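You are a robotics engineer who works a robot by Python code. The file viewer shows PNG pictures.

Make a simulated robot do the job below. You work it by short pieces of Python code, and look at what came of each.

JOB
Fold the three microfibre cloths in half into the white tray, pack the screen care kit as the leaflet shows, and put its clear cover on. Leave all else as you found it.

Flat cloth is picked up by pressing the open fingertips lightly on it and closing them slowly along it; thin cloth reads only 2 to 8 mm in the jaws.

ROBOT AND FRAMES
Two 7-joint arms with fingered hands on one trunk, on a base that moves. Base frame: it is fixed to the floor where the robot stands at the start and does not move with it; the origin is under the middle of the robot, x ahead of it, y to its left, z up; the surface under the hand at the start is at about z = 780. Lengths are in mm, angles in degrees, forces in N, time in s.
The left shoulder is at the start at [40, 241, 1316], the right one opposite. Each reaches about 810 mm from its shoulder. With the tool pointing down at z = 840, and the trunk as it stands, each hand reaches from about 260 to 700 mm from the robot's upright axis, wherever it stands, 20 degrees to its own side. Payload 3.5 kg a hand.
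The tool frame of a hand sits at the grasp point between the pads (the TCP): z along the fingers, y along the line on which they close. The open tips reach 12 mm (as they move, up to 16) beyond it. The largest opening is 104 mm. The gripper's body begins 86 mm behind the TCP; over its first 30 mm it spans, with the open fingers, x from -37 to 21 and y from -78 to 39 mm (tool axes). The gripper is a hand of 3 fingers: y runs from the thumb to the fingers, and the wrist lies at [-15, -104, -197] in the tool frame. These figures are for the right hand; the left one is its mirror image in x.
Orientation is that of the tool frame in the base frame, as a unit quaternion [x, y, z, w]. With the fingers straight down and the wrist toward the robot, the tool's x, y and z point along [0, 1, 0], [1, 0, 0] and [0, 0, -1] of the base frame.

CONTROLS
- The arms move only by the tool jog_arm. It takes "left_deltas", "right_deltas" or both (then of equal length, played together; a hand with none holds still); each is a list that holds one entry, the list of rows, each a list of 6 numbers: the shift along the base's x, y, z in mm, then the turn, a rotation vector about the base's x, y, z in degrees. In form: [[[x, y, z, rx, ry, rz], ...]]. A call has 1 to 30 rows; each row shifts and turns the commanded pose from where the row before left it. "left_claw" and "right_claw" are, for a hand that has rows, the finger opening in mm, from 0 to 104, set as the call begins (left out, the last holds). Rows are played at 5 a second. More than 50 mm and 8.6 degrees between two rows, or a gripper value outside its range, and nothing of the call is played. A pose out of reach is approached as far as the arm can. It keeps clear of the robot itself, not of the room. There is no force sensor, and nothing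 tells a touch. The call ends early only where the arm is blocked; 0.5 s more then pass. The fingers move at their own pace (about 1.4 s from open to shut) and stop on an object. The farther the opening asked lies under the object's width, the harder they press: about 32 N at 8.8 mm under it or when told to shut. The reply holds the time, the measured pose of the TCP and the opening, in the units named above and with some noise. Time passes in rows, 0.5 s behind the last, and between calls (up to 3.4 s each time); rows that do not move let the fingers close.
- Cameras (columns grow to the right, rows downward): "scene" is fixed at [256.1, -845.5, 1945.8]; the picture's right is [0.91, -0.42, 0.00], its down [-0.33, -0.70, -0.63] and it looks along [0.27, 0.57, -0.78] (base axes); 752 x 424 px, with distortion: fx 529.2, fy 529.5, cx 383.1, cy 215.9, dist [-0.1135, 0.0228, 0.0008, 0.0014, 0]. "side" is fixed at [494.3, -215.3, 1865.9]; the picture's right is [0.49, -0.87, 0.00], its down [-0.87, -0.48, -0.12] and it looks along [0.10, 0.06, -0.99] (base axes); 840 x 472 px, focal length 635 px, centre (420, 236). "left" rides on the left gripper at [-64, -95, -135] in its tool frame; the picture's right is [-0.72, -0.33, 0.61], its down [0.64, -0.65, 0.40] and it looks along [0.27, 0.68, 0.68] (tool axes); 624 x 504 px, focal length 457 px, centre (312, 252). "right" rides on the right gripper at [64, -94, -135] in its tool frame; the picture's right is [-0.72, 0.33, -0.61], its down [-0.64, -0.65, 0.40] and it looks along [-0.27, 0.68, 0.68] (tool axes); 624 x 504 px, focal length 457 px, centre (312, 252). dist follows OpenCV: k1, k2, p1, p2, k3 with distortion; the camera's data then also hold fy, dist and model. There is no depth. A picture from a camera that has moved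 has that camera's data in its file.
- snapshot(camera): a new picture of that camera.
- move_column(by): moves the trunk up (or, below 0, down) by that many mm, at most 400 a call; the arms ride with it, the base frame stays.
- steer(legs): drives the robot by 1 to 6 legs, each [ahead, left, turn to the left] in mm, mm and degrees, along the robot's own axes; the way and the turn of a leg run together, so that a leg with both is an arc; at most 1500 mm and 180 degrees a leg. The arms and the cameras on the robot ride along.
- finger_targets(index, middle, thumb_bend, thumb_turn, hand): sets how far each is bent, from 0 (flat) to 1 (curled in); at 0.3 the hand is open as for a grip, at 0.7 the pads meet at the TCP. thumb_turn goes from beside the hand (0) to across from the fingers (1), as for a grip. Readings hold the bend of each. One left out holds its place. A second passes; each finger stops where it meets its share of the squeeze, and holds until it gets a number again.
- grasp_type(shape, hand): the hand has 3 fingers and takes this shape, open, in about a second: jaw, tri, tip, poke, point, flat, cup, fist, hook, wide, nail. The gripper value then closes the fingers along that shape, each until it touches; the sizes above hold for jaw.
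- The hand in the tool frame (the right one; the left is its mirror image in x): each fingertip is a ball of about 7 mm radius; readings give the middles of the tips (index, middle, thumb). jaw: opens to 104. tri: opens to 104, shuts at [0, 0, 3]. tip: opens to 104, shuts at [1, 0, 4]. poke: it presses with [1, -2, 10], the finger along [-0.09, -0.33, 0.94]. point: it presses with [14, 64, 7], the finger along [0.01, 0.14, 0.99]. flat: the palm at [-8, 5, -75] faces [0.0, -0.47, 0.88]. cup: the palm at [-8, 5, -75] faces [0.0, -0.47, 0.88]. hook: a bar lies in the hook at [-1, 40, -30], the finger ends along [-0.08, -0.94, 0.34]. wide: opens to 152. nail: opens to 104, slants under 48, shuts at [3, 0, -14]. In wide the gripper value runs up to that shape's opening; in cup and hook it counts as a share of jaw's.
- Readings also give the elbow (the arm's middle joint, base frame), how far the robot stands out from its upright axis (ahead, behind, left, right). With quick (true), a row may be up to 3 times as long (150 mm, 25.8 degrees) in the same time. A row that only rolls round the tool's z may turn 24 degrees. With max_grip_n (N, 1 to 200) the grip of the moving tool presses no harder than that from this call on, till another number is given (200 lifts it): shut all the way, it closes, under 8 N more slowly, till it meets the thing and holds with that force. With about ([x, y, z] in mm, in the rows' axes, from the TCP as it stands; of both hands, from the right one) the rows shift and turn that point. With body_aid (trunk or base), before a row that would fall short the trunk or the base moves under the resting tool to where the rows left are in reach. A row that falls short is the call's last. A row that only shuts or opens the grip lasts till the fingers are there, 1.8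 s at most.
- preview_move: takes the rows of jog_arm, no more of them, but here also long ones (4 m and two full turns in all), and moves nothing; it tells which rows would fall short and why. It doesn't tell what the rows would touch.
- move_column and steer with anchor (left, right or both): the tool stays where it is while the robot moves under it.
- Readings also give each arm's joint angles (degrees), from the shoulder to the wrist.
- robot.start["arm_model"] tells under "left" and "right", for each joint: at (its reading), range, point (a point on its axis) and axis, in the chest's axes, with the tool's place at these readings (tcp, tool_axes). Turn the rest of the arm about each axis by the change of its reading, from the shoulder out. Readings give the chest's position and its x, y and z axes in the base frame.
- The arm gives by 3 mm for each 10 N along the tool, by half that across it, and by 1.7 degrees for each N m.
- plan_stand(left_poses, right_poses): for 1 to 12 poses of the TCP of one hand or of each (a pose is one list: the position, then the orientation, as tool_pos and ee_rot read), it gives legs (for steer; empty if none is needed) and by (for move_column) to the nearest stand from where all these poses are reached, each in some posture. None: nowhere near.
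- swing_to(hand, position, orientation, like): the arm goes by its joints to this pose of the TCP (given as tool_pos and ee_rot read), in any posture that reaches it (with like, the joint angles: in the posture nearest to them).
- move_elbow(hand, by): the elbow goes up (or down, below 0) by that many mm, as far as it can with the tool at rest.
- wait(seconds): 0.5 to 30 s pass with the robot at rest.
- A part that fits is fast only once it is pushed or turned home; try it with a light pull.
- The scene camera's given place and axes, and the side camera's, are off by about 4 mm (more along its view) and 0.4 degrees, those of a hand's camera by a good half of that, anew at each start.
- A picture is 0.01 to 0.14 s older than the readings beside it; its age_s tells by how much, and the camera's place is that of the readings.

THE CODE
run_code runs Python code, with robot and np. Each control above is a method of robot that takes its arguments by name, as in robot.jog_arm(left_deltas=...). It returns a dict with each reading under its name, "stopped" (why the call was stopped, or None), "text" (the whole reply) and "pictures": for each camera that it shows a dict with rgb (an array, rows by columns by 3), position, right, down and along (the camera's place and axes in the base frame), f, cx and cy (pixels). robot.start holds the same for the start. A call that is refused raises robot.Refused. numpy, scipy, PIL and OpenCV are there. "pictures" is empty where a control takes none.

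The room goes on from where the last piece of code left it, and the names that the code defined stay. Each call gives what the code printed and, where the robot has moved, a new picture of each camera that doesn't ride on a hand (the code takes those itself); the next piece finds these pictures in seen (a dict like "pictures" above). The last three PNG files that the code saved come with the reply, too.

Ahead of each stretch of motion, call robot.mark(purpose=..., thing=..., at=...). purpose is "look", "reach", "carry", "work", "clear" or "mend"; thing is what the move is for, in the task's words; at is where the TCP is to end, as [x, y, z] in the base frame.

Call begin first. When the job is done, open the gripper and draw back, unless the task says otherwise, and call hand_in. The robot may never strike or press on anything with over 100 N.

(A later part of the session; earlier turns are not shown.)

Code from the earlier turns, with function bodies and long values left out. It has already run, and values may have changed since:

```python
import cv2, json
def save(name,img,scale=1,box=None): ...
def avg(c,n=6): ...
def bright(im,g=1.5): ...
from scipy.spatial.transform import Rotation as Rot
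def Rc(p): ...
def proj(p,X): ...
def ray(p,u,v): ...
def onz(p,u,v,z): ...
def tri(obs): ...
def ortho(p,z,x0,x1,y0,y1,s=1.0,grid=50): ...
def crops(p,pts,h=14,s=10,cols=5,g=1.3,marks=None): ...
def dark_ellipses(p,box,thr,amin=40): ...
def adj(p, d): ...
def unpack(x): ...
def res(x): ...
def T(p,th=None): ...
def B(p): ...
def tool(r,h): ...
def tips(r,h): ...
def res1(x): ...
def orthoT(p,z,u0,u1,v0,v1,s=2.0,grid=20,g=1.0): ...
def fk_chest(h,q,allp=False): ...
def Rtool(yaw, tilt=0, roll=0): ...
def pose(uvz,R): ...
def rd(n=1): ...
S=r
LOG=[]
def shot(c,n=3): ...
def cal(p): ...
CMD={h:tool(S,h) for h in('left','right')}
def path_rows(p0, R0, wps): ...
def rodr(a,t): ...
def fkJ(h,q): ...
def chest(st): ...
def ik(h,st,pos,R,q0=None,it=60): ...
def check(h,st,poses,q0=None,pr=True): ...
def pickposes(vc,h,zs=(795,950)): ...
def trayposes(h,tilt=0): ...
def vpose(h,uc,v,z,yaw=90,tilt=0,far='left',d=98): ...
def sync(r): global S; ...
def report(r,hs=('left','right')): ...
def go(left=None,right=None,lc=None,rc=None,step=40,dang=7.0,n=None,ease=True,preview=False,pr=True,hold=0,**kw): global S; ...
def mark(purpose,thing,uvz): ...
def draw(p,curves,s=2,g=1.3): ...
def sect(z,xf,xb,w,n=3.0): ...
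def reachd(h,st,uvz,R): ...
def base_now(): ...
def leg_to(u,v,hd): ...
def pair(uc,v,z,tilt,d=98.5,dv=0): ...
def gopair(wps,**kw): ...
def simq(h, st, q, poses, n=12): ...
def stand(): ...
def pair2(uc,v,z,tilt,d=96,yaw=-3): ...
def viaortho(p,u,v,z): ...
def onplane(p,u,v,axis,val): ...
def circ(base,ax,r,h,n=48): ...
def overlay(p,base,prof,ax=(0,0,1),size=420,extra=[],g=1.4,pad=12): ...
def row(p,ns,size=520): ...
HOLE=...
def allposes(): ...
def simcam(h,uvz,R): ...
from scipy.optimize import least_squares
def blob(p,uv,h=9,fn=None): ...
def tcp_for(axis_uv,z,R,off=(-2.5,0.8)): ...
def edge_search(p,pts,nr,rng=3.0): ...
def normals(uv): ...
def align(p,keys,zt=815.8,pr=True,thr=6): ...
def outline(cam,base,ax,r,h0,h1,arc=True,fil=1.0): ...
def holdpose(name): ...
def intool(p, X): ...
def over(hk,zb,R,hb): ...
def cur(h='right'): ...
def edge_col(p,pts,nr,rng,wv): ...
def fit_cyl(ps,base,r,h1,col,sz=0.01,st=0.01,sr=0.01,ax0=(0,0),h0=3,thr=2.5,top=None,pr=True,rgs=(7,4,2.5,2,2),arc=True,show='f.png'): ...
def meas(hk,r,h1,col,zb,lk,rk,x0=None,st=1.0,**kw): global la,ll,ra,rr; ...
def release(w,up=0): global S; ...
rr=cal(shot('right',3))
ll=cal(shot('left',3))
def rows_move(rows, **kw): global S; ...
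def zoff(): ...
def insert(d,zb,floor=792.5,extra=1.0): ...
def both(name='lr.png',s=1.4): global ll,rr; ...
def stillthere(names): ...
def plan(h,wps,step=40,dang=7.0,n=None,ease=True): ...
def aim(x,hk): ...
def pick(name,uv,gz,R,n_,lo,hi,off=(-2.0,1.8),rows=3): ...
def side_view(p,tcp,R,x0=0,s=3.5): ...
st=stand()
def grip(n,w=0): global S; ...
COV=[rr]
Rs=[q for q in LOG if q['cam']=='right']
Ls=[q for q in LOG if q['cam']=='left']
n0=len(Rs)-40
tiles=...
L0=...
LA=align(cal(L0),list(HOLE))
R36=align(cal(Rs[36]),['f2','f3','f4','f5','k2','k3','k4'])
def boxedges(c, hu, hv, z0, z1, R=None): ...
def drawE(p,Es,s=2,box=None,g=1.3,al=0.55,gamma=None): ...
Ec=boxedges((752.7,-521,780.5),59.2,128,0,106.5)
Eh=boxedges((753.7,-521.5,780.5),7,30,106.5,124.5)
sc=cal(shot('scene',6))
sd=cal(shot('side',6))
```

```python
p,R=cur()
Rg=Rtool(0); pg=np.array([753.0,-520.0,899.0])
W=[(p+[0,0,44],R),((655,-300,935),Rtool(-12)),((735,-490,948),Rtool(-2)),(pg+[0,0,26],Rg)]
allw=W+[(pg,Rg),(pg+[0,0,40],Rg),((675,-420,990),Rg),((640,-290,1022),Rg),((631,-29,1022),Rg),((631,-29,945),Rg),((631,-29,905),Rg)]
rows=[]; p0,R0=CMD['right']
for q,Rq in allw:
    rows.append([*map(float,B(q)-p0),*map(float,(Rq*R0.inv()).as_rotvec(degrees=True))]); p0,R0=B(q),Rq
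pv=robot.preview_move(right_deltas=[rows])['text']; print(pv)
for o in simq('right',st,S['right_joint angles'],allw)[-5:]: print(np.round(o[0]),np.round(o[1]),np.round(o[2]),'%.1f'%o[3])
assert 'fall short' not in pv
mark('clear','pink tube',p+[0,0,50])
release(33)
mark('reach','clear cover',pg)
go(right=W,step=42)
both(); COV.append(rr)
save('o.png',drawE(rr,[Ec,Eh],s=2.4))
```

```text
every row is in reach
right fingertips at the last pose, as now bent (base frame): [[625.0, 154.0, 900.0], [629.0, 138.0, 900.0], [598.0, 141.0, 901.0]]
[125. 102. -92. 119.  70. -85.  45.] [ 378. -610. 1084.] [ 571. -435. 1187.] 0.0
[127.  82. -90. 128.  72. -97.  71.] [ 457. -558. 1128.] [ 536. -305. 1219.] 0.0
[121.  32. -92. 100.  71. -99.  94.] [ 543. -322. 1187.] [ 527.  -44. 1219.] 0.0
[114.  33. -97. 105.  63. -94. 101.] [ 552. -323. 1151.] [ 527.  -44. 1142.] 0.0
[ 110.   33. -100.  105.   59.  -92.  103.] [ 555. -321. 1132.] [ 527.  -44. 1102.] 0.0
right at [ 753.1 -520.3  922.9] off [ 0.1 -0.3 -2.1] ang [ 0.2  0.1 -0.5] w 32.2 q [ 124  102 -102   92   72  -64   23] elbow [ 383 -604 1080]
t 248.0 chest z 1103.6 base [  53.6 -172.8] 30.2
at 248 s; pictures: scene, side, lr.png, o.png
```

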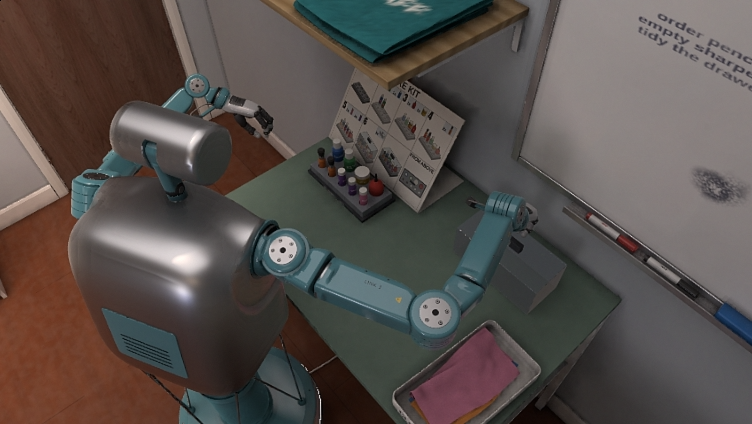

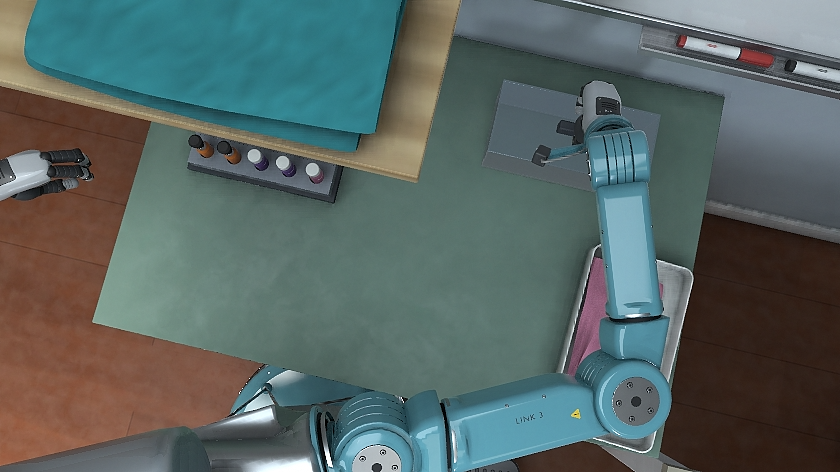

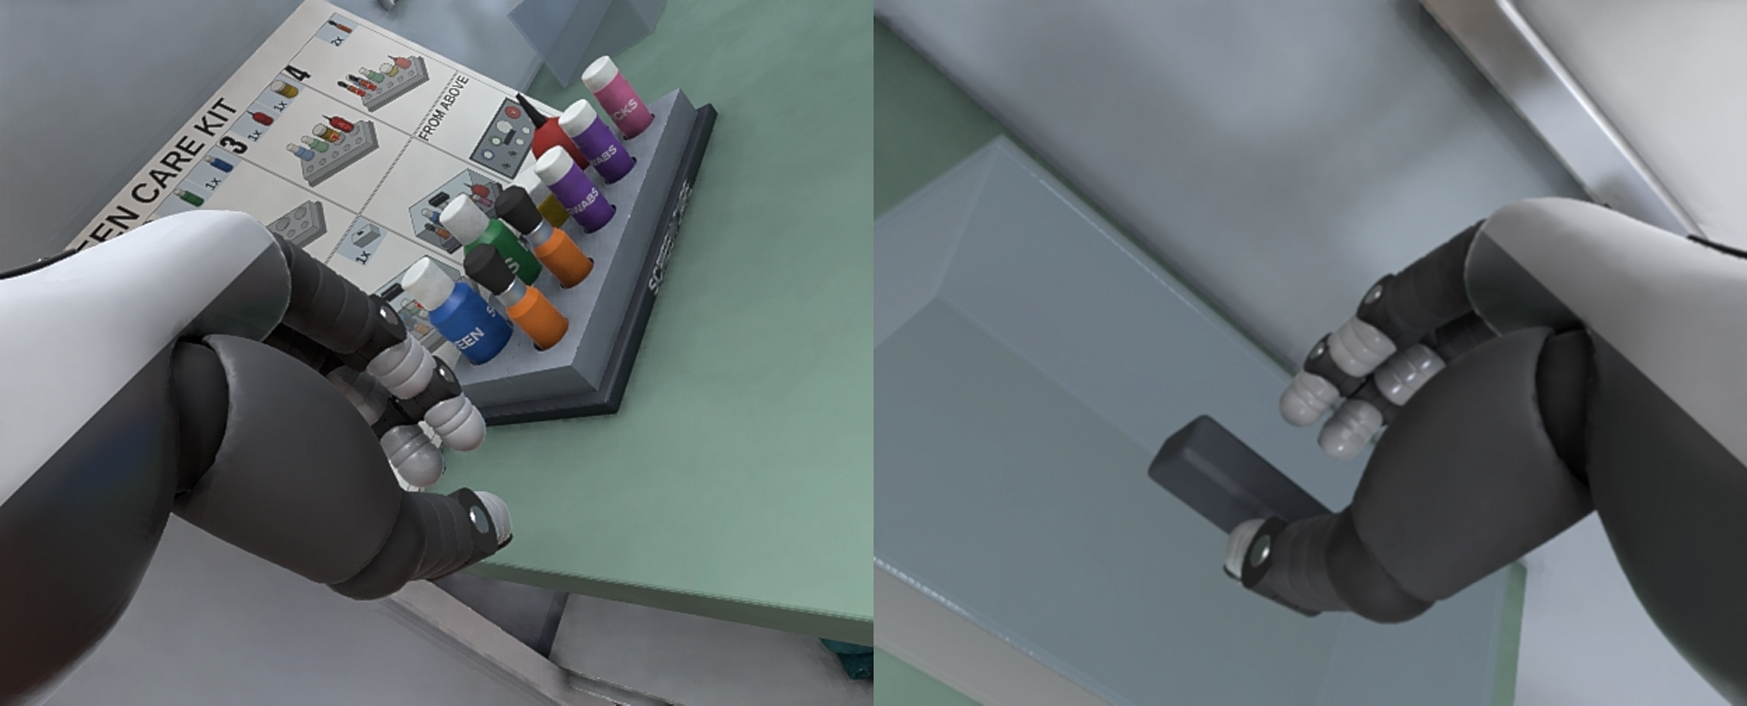

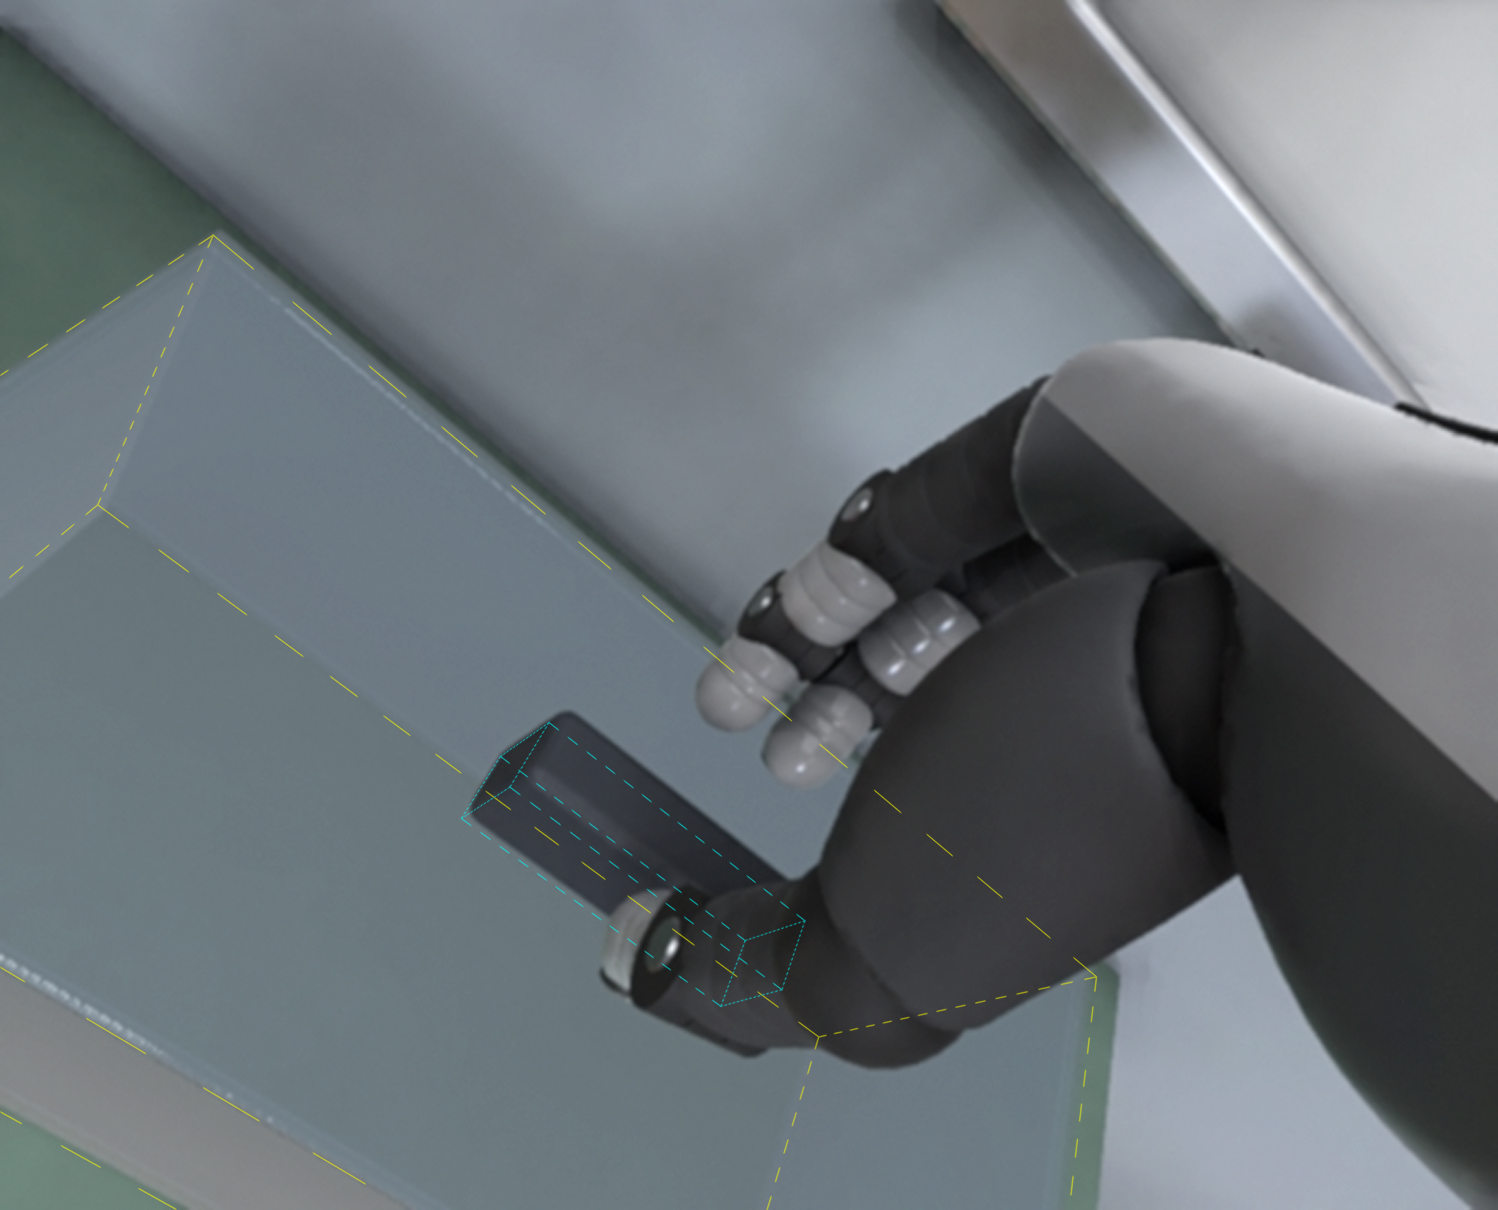

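```python
pg=np.array([753.0,-520.3,901.0])
go(right=[(pg,Rg)],n=3)
grip(30)
assert 7<S['right_width']<22
Rg0=cal(shot('right',3)); COV.append(Rg0)
mark('carry','clear cover',(631.5,-29,912))
ph=np.array([631.0,-28.5,1022.0])
go(right=[(pg+[-3,0,35],Rg),((680,-440,985),Rg),((642,-300,1024),Rg),(ph+[0,-60,4],Rg),(ph,Rg)],step=30)
both(); sc=cal(shot('scene',4)); sd=cal(shot('side',4))
save('o.png',np.hstack([bright(Rg0['rgb'],1.3),bright(rr['rgb'],1.3)]),1.4)
```

```text
right at [ 753.3 -520.7  898.7] off [ 0.3 -0.4 -2.3] ang [ 0.   0.  -0.2] w 32.2 q [ 121  103 -104   92   72  -59   24] elbow [ 380 -605 1078]
t 249.1 chest z 1103.7 base [  53.6 -172.8] 30.2
grip 7.6 [[5.8, 11.2, 5.2], [-11.0, 11.4, 5.3], [-0.6, -16.8, 4.3]] None
right at [ 634.3  -28.  1018.8] off [ 3.3  0.5 -3.2] ang [-0.1  0.1 -0.2] w 7.6 q [123  33 -93 102  71 -99  95] elbow [ 549 -319 1192]
t 255.0 chest z 1103.4 base [  53.6 -172.8] 30.2
at 255 s; pictures: scene, side, lr.png, o.png
```

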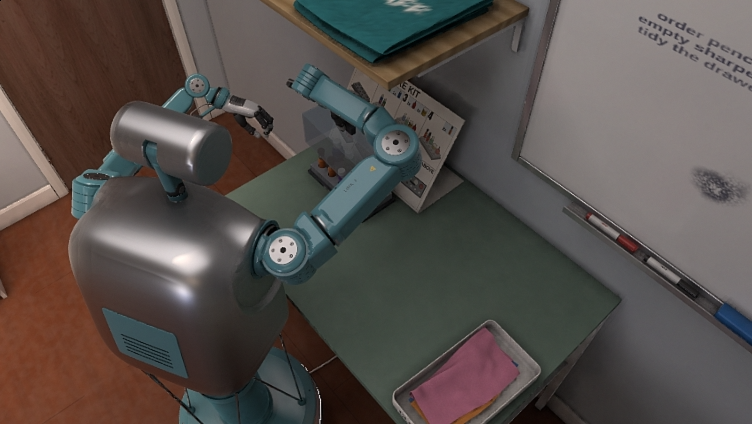

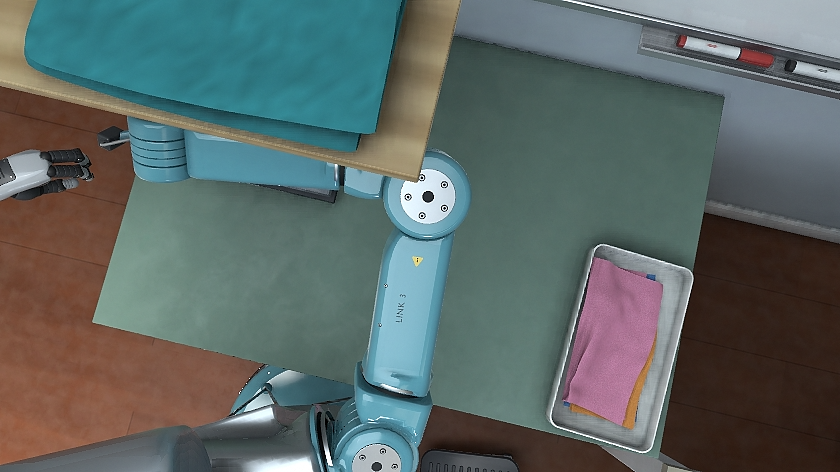

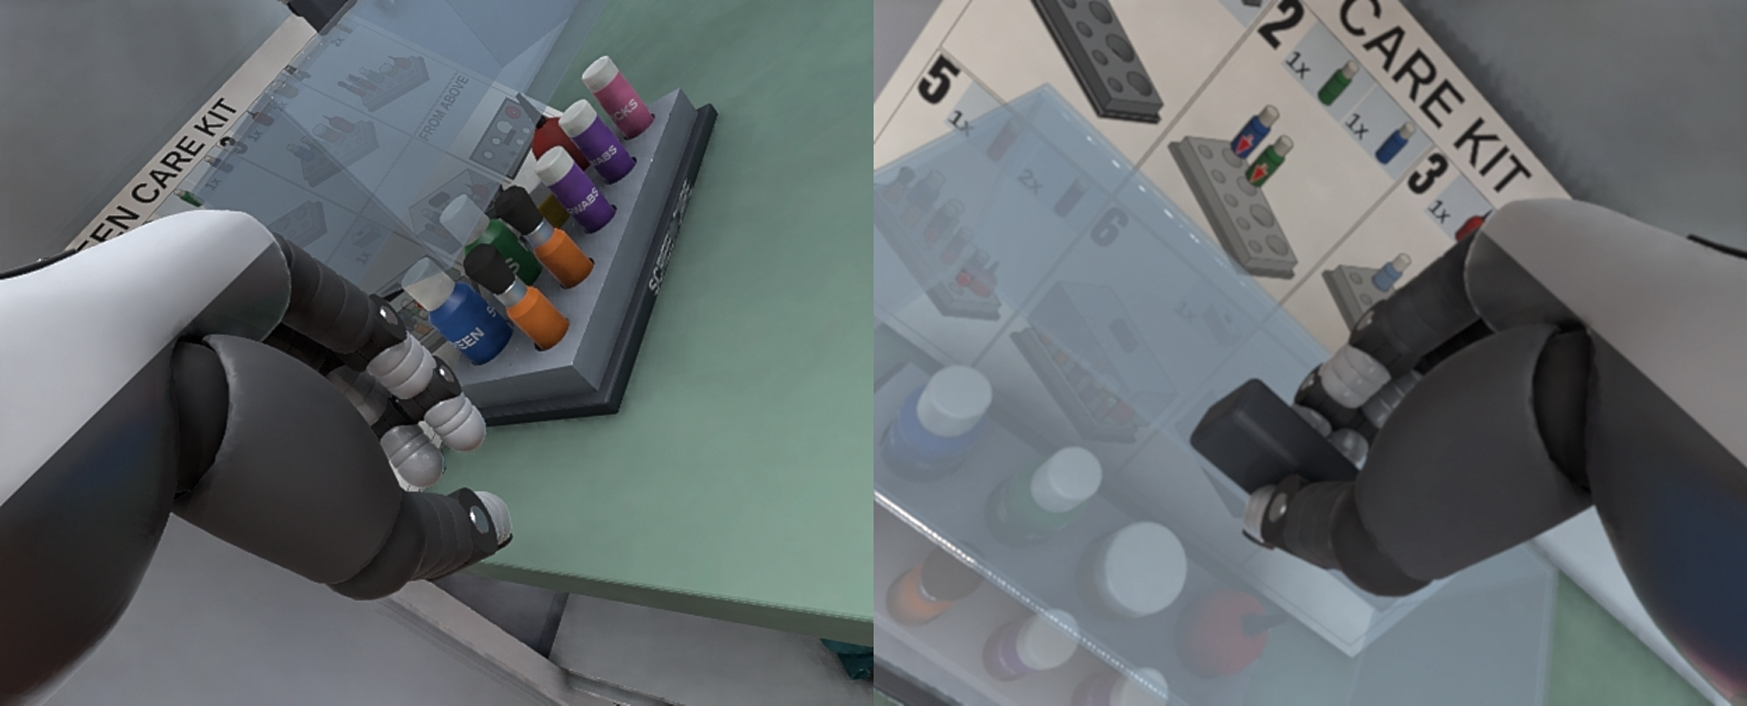

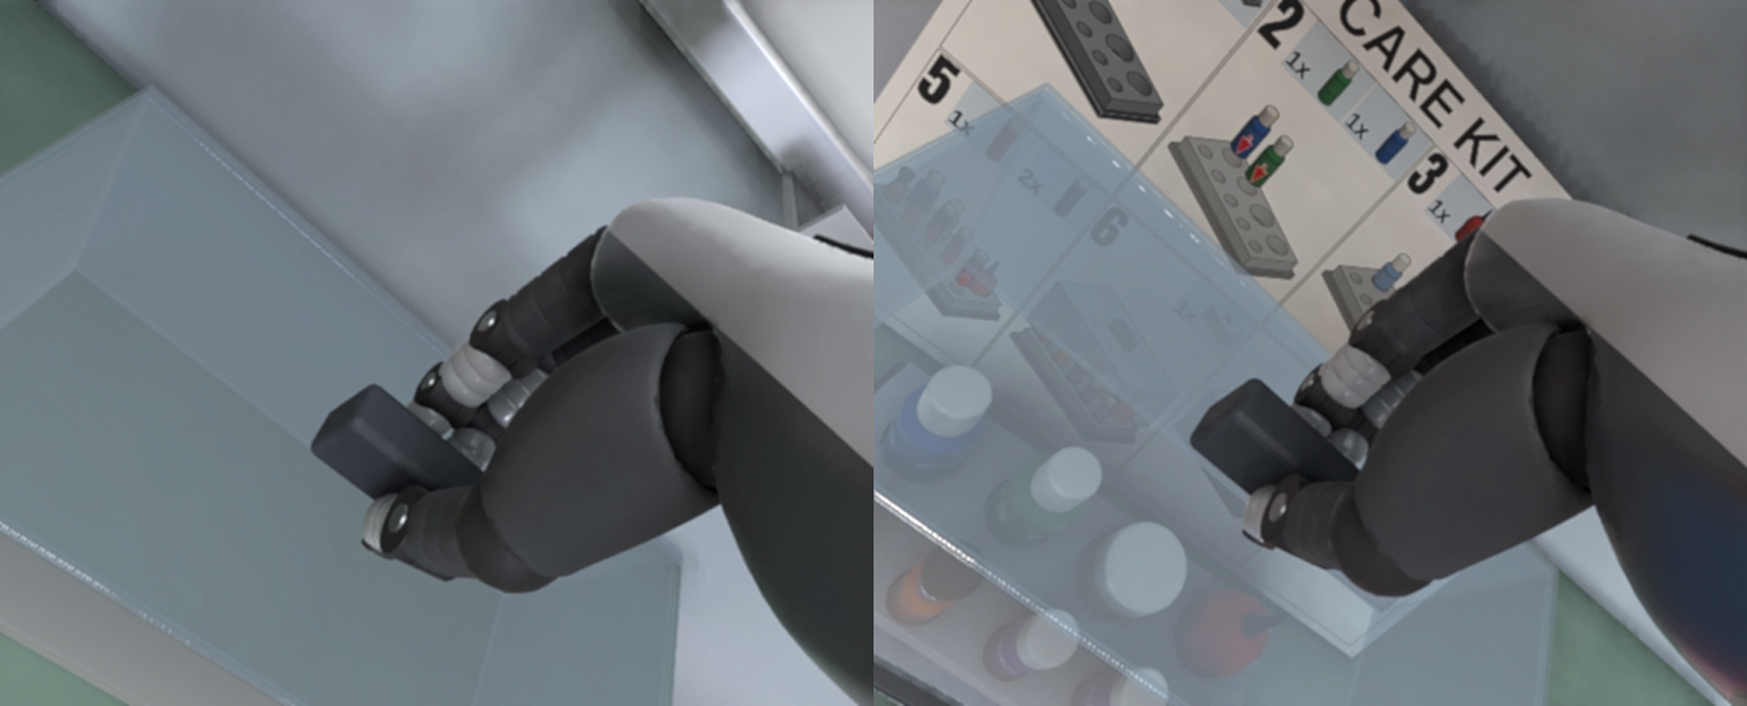

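```python
def covE(x):
    # x: bottom middle u,v,z; turn vector (deg, table axes); half width, half length, height
    return boxedges(x[:3],x[6],x[7],0,x[8],Rot.from_rotvec(x[3:6],degrees=True))
def fit_box(obs,x0,sig,camsig=(0.01,0.01),rgs=(7,4,2.5,2,1.5),thr=1.2,Ef=covE,n=40):
    # obs: [(picture,[(edge,t0,t1)])]
    x0=np.array(x0,float); z=np.concatenate([x0,np.zeros(6*len(obs))]); nx=len(x0)
    cs=np.concatenate([[camsig[0]]*3+[camsig[1]]*3]*len(obs))
    def mod(i,z):
        p,ed=obs[i]; E=Ef(z[:nx]); q=adj(p,z[nx+6*i:nx+6*i+6])
        return [proj(q,B(E[k][0]+np.linspace(t0,t1,n)[:,None]*(E[k][1]-E[k][0]))) for k,t0,t1 in ed]
    for rg in rgs:
        ob=[]
        for i,(p,ed) in enumerate(obs):
            uv=mod(i,z); nr=np.vstack([normals(u) for u in uv]); uv=np.vstack(uv); o,w=edge_search(p,uv,nr,rg); ob.append((uv+o[:,None]*nr,nr,w>thr))
        ne=sum(m.sum() for *_,m in ob)
        def f(z): return np.concatenate([((np.vstack(mod(i,z))-tg)*nr).sum(1)[m] for i,(tg,nr,m) in enumerate(ob)])
        def g(z):
            e=f(z); return np.concatenate([np.sign(e)*0.6*np.sqrt(np.log1p((e/0.6)**2)),(z[:nx]-x0)/np.array(sig),z[nx:]/cs])
        z=least_squares(g,z).x
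    print('box',np.round(z[:nx],2).tolist(),'n',ne,'med %.2f'%np.median(np.abs(f(z))))
    for i,(p,ed) in enumerate(obs):
        tg,nr,m=ob[i]; e=((np.vstack(mod(i,z))-tg)*nr).sum(1)
        print(' ',p['cam'],np.round(z[nx+6*i:nx+6*i+6],1).tolist(),{k[0]:(int(m[j*n:j*n+n].sum()),round(float(np.median(np.abs(e[j*n:j*n+n][m[j*n:j*n+n]]))),1) if m[j*n:j*n+n].any() else None) for j,k in enumerate(ed)})
    return z[:nx],[adj(p,z[nx+6*i:nx+6*i+6]) for i,(p,ed) in enumerate(obs)]
# the cover's size, from the pictures of it on the table
Ss=[q for q in LOG if q['cam']=='side']; Cs=[q for q in LOG if q['cam']=='scene']
sdT=cal(Ss[-2]); scT=cal(Cs[-2])
obs=[(sdT,[('tB',.03,.97),('tR',.03,.97),('bF',.08,.97),('bL',.15,.97),('vFR',.1,.9)]),
     (scT,[('tB',.03,.97),('tL',.03,.97),('bF',.03,.97),('bR',.03,.97),('vFL',.1,.9),('vBR',.1,.9)]),
     (cal(Rs[62]),[('tB',.85,.99),('tR',.03,.97),('bF',.45,.98),('vFR',.05,.95)]),
     (cal(Rs[58]),[('tB',.7,.99),('tR',.03,.97),('bF',.8,.98),('vFR',.05,.95)]),
     (COV[-2],[('tB',.02,.55),('tL',.55,.98),('tR',.55,.9),('bF',.35,.55)])]
xT,pp=fit_box(obs,[752.7,-521,780.5,0,0,0,59.4,127.6,106.5],[3,3,.01,.01,.01,2,2,2,2],camsig=(0.25,0.06),rgs=(4,2.5,2,1.5))
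```

```text
box [754.36, -521.37, 780.5, 0.0, -0.0, -0.01, 61.22, 128.28, 103.73] n 850 med 0.21
  side [0.0, -0.0, -0.0, 0.0, 0.0, 0.0] {'tB': (39, 0.6), 'tR': (40, 0.3), 'bF': (40, 0.2), 'bL': (40, 0.2), 'vFR': (40, 0.3)}
  scene [0.0, 0.0, 0.0, -0.0, 0.0, -0.0] {'tB': (40, 0.1), 'tL': (40, 0.3), 'bF': (40, 0.6), 'bR': (40, 0.1), 'vFL': (40, 0.2), 'vBR': (40, 0.1)}
  right [-0.3, -0.6, 0.1, 0.1, -0.1, 0.0] {'tB': (29, 0.1), 'tR': (40, 0.8), 'bF': (24, 1.0), 'vFR': (38, 0.4)}
  right [0.1, -0.0, -0.0, -0.0, 0.0, 0.0] {'tB': (40, 0.1), 'tR': (40, 0.3), 'bF': (25, 0.0), 'vFR': (40, 0.1)}
  right [0.1, 0.5, -0.5, -0.2, 0.0, -0.1] {'tB': (40, 0.2), 'tL': (38, 0.4), 'tR': (38, 0.3), 'bF': (19, 0.1)}
at 255 s; pictures: none, as the robot has not moved
```

```python
def holderE(x=None):
    x=np.array([631.5,-30,0]) if x is None else x
    R=Rot.from_euler('z',x[2],degrees=True)
    E=boxedges((x[0],x[1],793.5),54.5,122.35,0,22.3,R); F=boxedges((x[0],x[1],780.5),62.5,130.35,0,13,R)
    return {**E,**{'f'+k:v for k,v in F.items()}}
p_,R_=tool(S,'right'); xg=np.array([*(T(p_)+[0.5,-0.5,-118.2]),0,0,0,*xT[6:]]); print(xg)
save('o.png',np.hstack([drawE(ll,[covE(xg),holderE()],s=2.2,box=(100,0,540,330),g=1.5),drawE(rr,[covE(xg)],s=1.44,g=1.5)]))
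save('a.png',drawE(sc,[covE(xg),holderE()],s=6,box=(290,95,430,230),g=1.8))
```

```text
[634.8 -28.5 900.6   0.    0.    0.   61.2 128.3 103.7]
at 255 s; pictures: o.png, a.png
```

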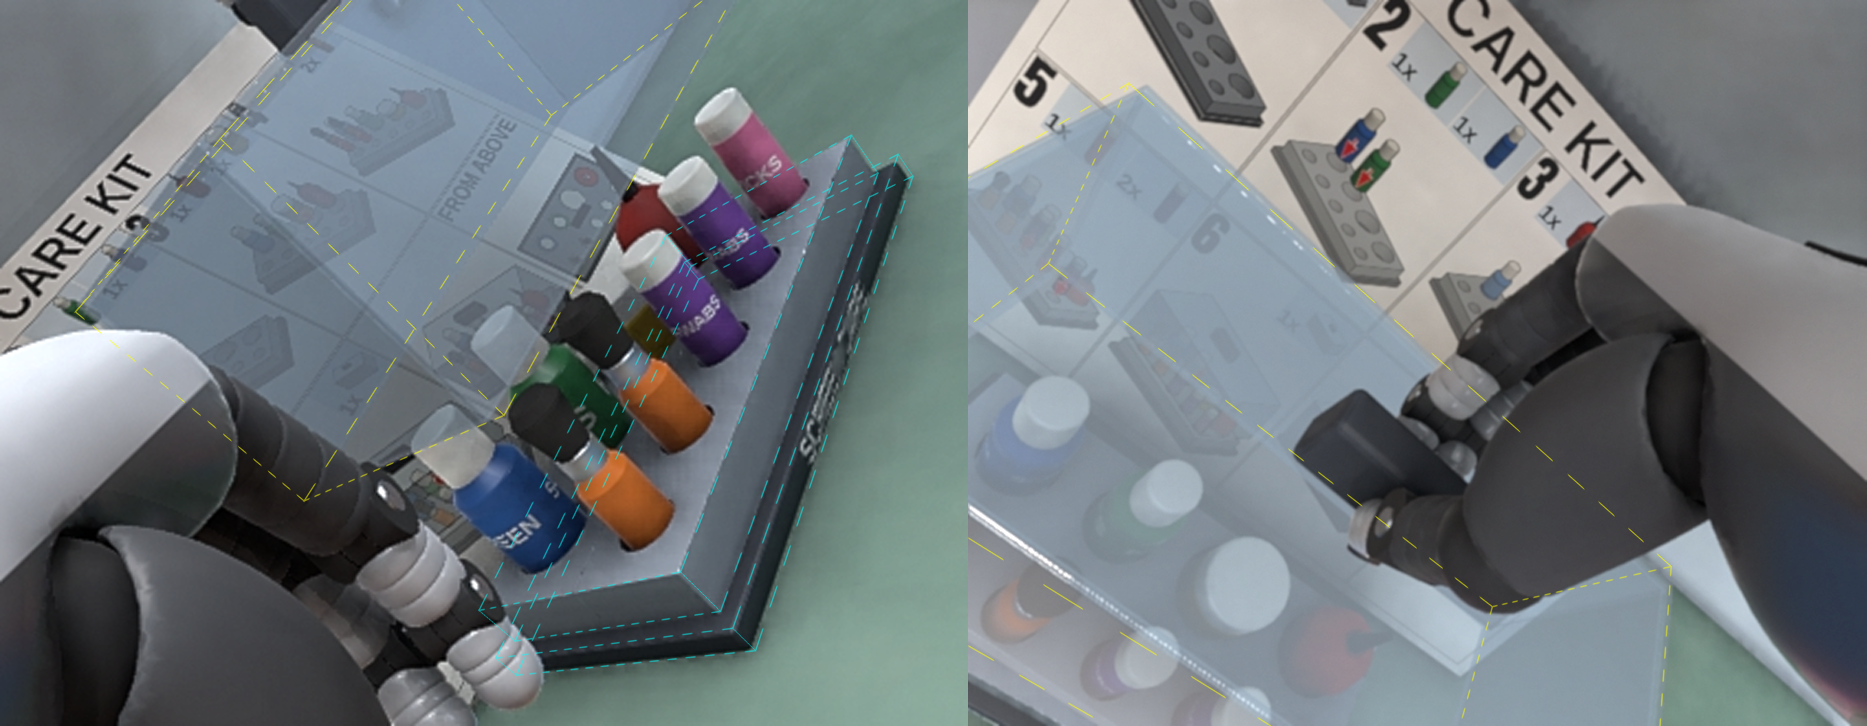

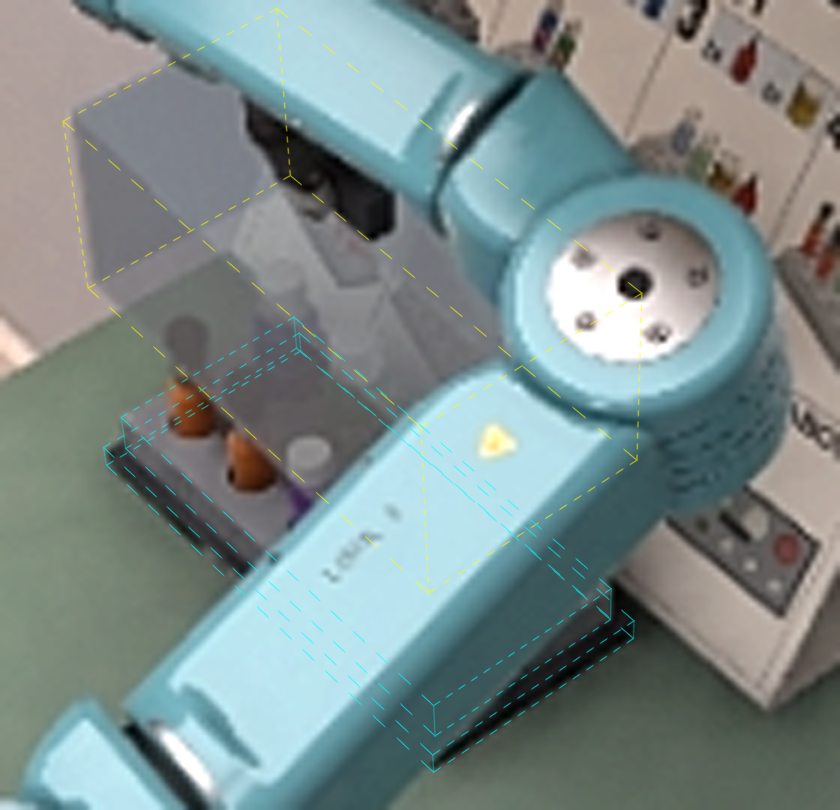

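```python
def zoom(p,box,s,g=1.5,step=20,clahe=False):
    im=bright(p['rgb'],g)[box[1]:box[3],box[0]:box[2]]
    if clahe:
        lab=cv2.cvtColor(im,cv2.COLOR_RGB2LAB); lab[...,0]=cv2.createCLAHE(3,(4,4)).apply(lab[...,0]); im=cv2.cvtColor(lab,cv2.COLOR_LAB2RGB)
    im=cv2.resize(im,None,fx=s,fy=s,interpolation=cv2.INTER_CUBIC)
    for x in range(-(-box[0]//step)*step,box[2],step): c=int((x-box[0]+0.5)*s); cv2.line(im,(c,0),(c,8),(255,255,0),1); cv2.putText(im,str(x),(c-10,20),0,0.4,(255,255,0),1)
    for y in range(-(-box[1]//step)*step,box[3],step): c=int((y-box[1]+0.5)*s); cv2.line(im,(0,c),(8,c),(255,255,0),1); cv2.putText(im,str(y),(10,c+4),0,0.4,(255,255,0),1)
    return im
ll=cal(shot('left',10)); rr=cal(shot('right',10)); sc=cal(shot('scene',10))
save('o.png',zoom(ll,(120,0,460,240),5,clahe=True)); save('a.png',zoom(rr,(0,0,624,504),2.5,clahe=True))
```

```text
at 255 s; pictures: o.png, a.png
```

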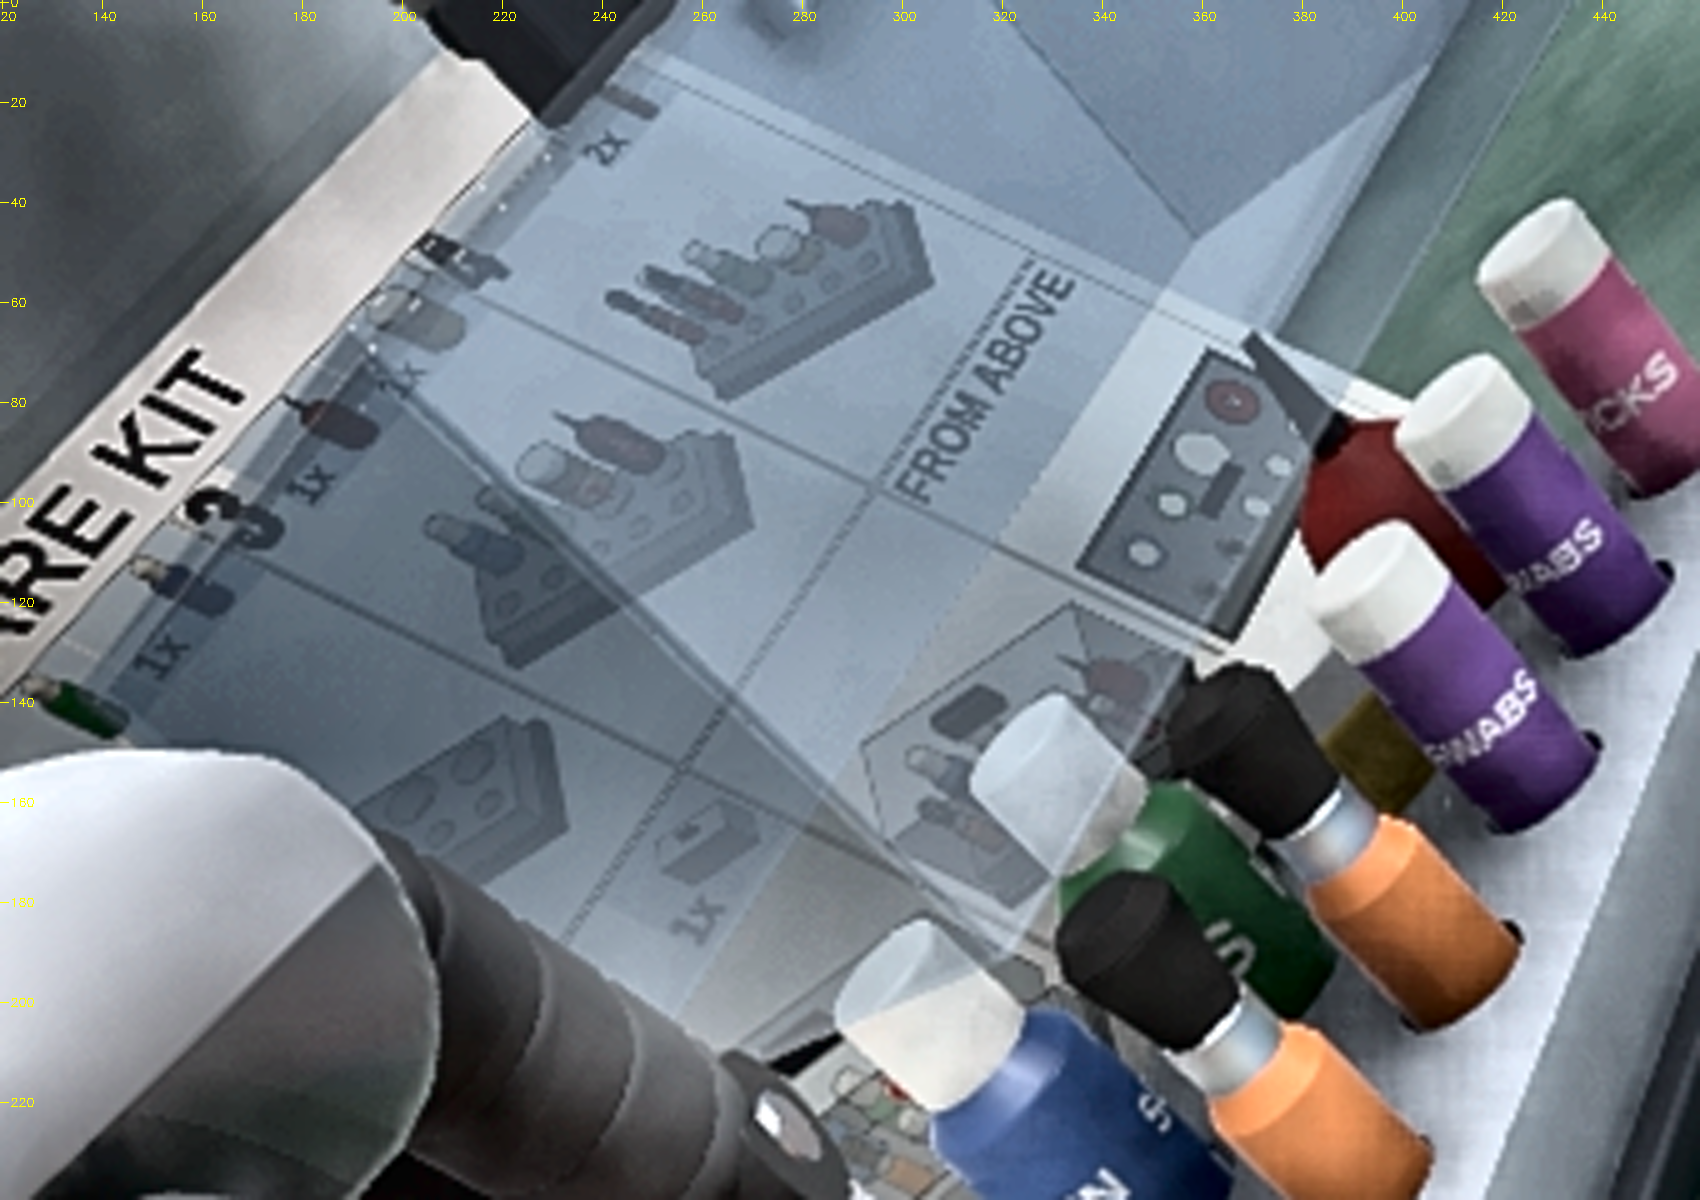

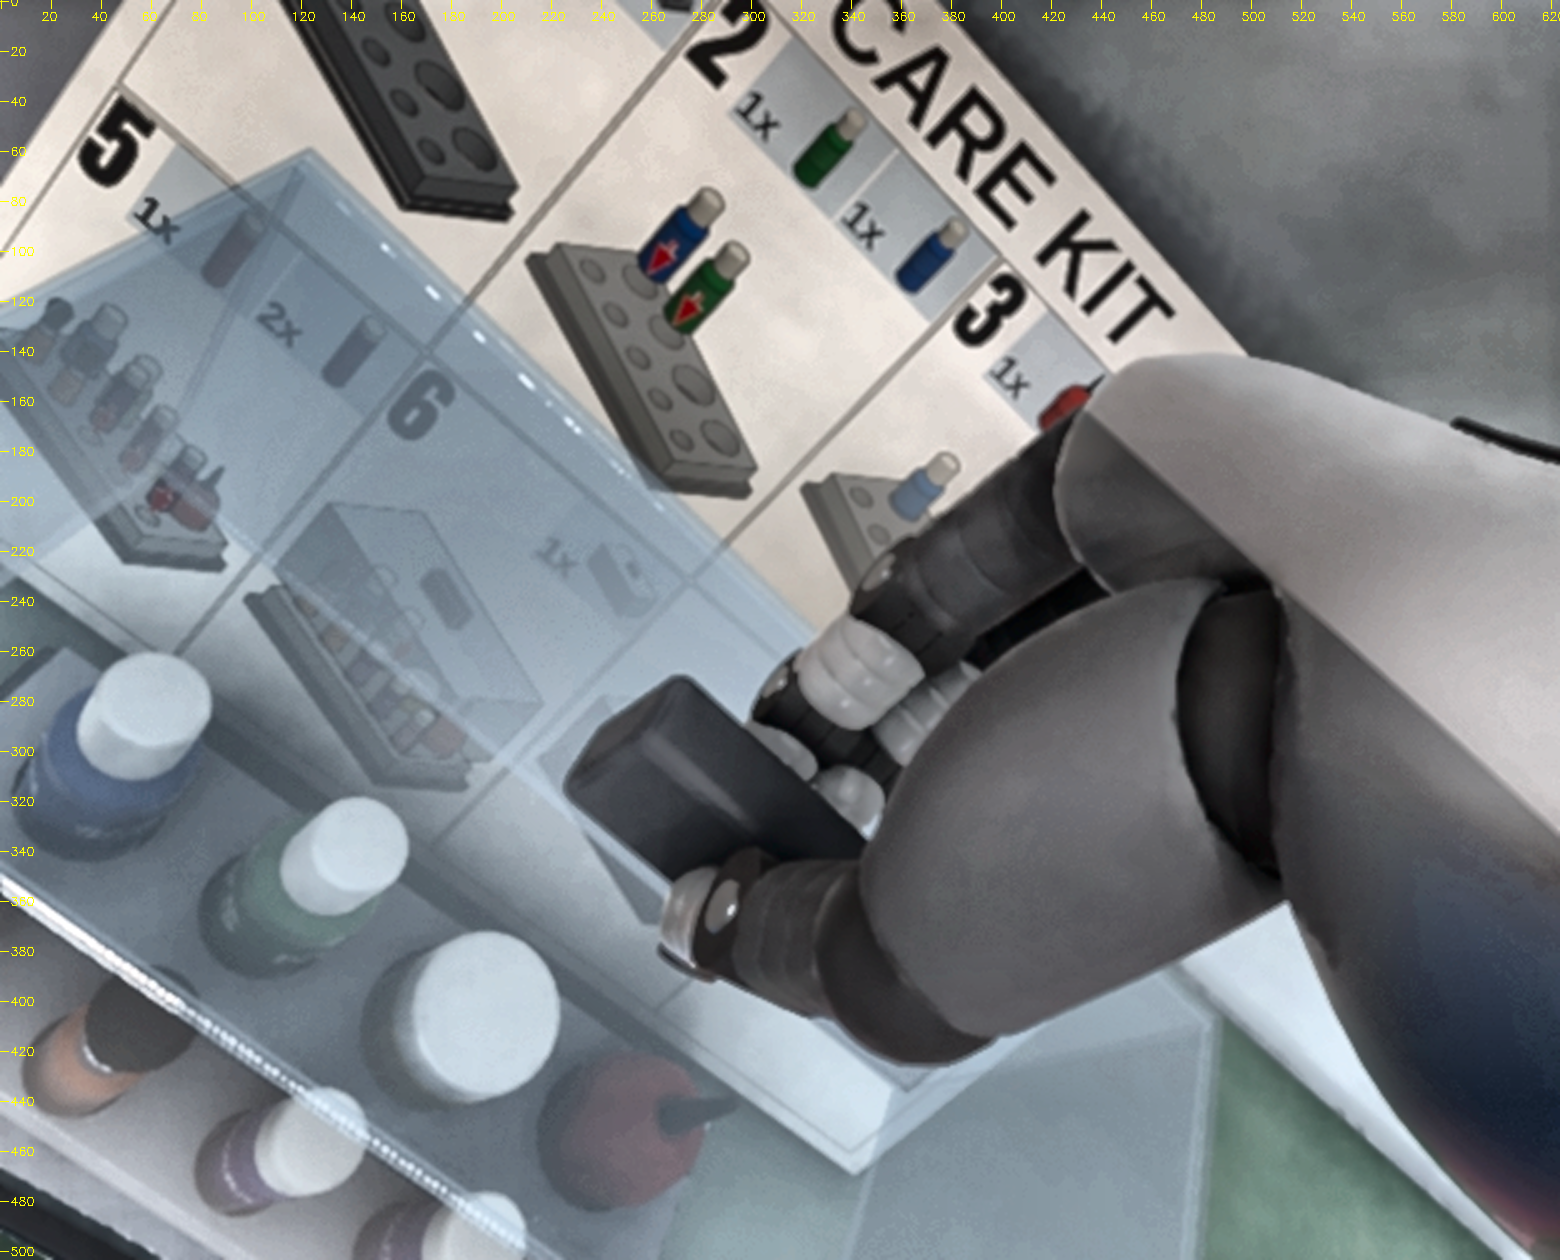

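```python
def align_edges(p,ed,E=None,n=30,pr=True,rgs=(4,2.5,1.5,1.5)):
    E=holderE() if E is None else E
    cs=[B(E[k][0]+np.linspace(t0,t1,n)[:,None]*(E[k][1]-E[k][0])) for k,t0,t1 in ed]; X=np.vstack(cs); x=np.zeros(6)
    for rg in rgs:
        q=adj(p,x); uv=[proj(q,c) for c in cs]; nr=np.vstack([normals(u) for u in uv]); uv=np.vstack(uv)
        o,w=edge_search(p,uv,nr,rg); tg=uv+o[:,None]*nr; m=w>2
        f=lambda x:np.concatenate([((proj(adj(p,x),X[m])-tg[m])*nr[m]).sum(1),x[:3]/0.4,x[3:]/0.12])
        s=least_squares(f,x,loss='soft_l1',f_scale=0.4); x=s.x
    if pr: print(p['cam'],'align',np.round(x,2),'n',m.sum(),'med %.2f'%np.median(np.abs(s.fun[:-6])))
    return adj(p,x)
LED=[('tF',.02,.98),('tL',.03,.7),('vFL',.1,.9),('bF',.02,.98),('bL',.03,.7),('fbF',.02,.98),('fbL',.03,.6),('tR',.02,.25)]
la=align_edges(ll,LED)
def corner(E,k): return {'bFL':E['vFL'][0],'tFL':E['vFL'][1],'bBL':E['vBL'][0],'tBL':E['vBL'][1],'bFR':E['vFR'][0],'tFR':E['vFR'][1],'bBR':E['vBR'][0],'tBR':E['vBR'][1]}[k]
def fit_pts(pts,lns,x0,sig):
    def f(x):
        E=covE(x); r=[]
        for p,k,uv in pts: r+=list(proj(p,B(corner(E,k)))[0]-uv)
        for p,k,uv in lns:
            a,b=proj(p,B(np.array(E[k]))); t=(b-a)/np.linalg.norm(b-a); r.append((uv[0]-a[0])*t[1]-(uv[1]-a[1])*t[0])
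        return np.concatenate([r,(x-x0)/sig])
    s=least_squares(f,x0); print(np.round(s.x,1).tolist(),np.round(s.fun[:-len(x0)],1)); return s.x
x0=np.array([*xg[:6],60,127.8,105.5])
x1=fit_pts([(la,'bFL',(321,190.5)),(la,'tFL',(188,66)),(rr,'tBL',(123.5,58.5)),(rr,'tBR',(487,406))],
 [(la,'bF',(433,0)),(la,'bF',(389,74)),(la,'bL',(268,211)),(rr,'tR',(481,500)),(rr,'tL',(0,118)),(rr,'tF',(0,352)),(rr,'tF',(222,502))],x0,np.array([20,20,20,10,10,10,1,1,1.5]))
obsH=[(la,[('bF',.02,.9),('bL',.02,.65),('vFL',.03,.97),('tL',.05,.9),('tF',.02,.35)]),(rr,[('tB',.01,.55),('tL',.55,.98),('tR',.6,.97),('tB',.94,.99)]),(sc,[('tL',.03,.55),('vFL',.1,.9),('bF',.03,.45)])]
x2,pp=fit_box(obsH,x1,[5,5,5,3,3,3,.3,.3,.5],camsig=(0.15,0.04),rgs=(3,2,1.5,1.5))
save('o.png',np.hstack([drawE(pp[0],[covE(x2),holderE()],s=2.6,box=(100,0,540,330),g=1.5),drawE(pp[1],[covE(x2),holderE()],s=858/504,g=1.5)[:858]]))
```

```text
left align [ 0.2 -0.5 -0.4 -0.   0.1 -0.1] n 240 med 0.31
[632.0, -27.9, 901.0, 0.5, 1.5, -2.2, 60.1, 128.3, 104.6] [-1.4  0.  -0.7 -0.8 -1.4 -0.7  0.7 -0.9 -0.2 -0.2 -2.  -0.   1.9 -1.5  2.1]
box [632.2, -28.34, 900.29, 0.34, 1.36, -2.15, 60.52, 128.09, 105.52] n 460 med 0.22
  left [-0.1, 0.0, 0.0, -0.0, -0.0, -0.0] {'bF': (38, 0.2), 'bL': (38, 0.1), 'vFL': (40, 0.2), 'tL': (40, 0.2), 'tF': (27, 1.1)}
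  right [-0.0, 0.1, -0.0, -0.0, -0.0, -0.0] {'tB': (37, 1.7), 'tL': (40, 0.2), 'tR': (40, 0.3)}
  scene [-0.0, -0.0, -0.0, 0.0, -0.0, -0.0] {'tL': (40, 0.1), 'vFL': (40, 0.1), 'bF': (40, 0.6)}
at 255 s; pictures: none, as the robot has not moved
```

```python
def cover_target(x,goal):
    # commanded TCP pose that takes the cover (pose x) to lie level and square with its bottom middle at goal
    p,R=cur(); pm=T(tool(S,'right')[0]); dR=Rot.from_rotvec(x[3:6],degrees=True).inv()
    pn=np.array(goal)+dR.apply(pm-x[:3])+(p-pm)
    return pn,Rot.from_rotvec(B(dR.as_rotvec()))*R
pn,Rn=cover_target(x2,(631.5,-30,823.5)); print(pn)
mark('carry','clear cover',pn-[0,0,30])
go(right=[(pn+[0,0,66],Rn),(pn,Rn)],n=6)
ll=cal(shot('left',6)); rr=cal(shot('right',6)); sc=cal(shot('scene',6)); sd=cal(shot('side',6))
xg=np.array([631.5,-30,823.5,0,0,0,*x2[6:]])
save('o.png',np.hstack([drawE(ll,[covE(xg),holderE()],s=2.6,box=(140,0,580,330),g=1.5),drawE(rr,[covE(xg),holderE()],s=1.7,g=1.5)[:857].repeat(1,0) if False else cv2.resize(drawE(rr,[covE(xg),holderE()],s=2,g=1.5),(1062,858))]))
save('a.png',zoom(ll,(180,0,540,320),4.5,clahe=True))
```

```text
[627.4 -29.4 945.2]
right at [631.4 -29.5 944.2] off [ 4.  -0.1 -1. ] ang [ 0.1  0.  -0.2] w 7.6 q [116  34 -98 108  62 -94 101] elbow [ 553 -325 1157]
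t 256.7 chest z 1102.9 base [  53.5 -172.9] 30.2
at 257 s; pictures: scene, side, a.png
```

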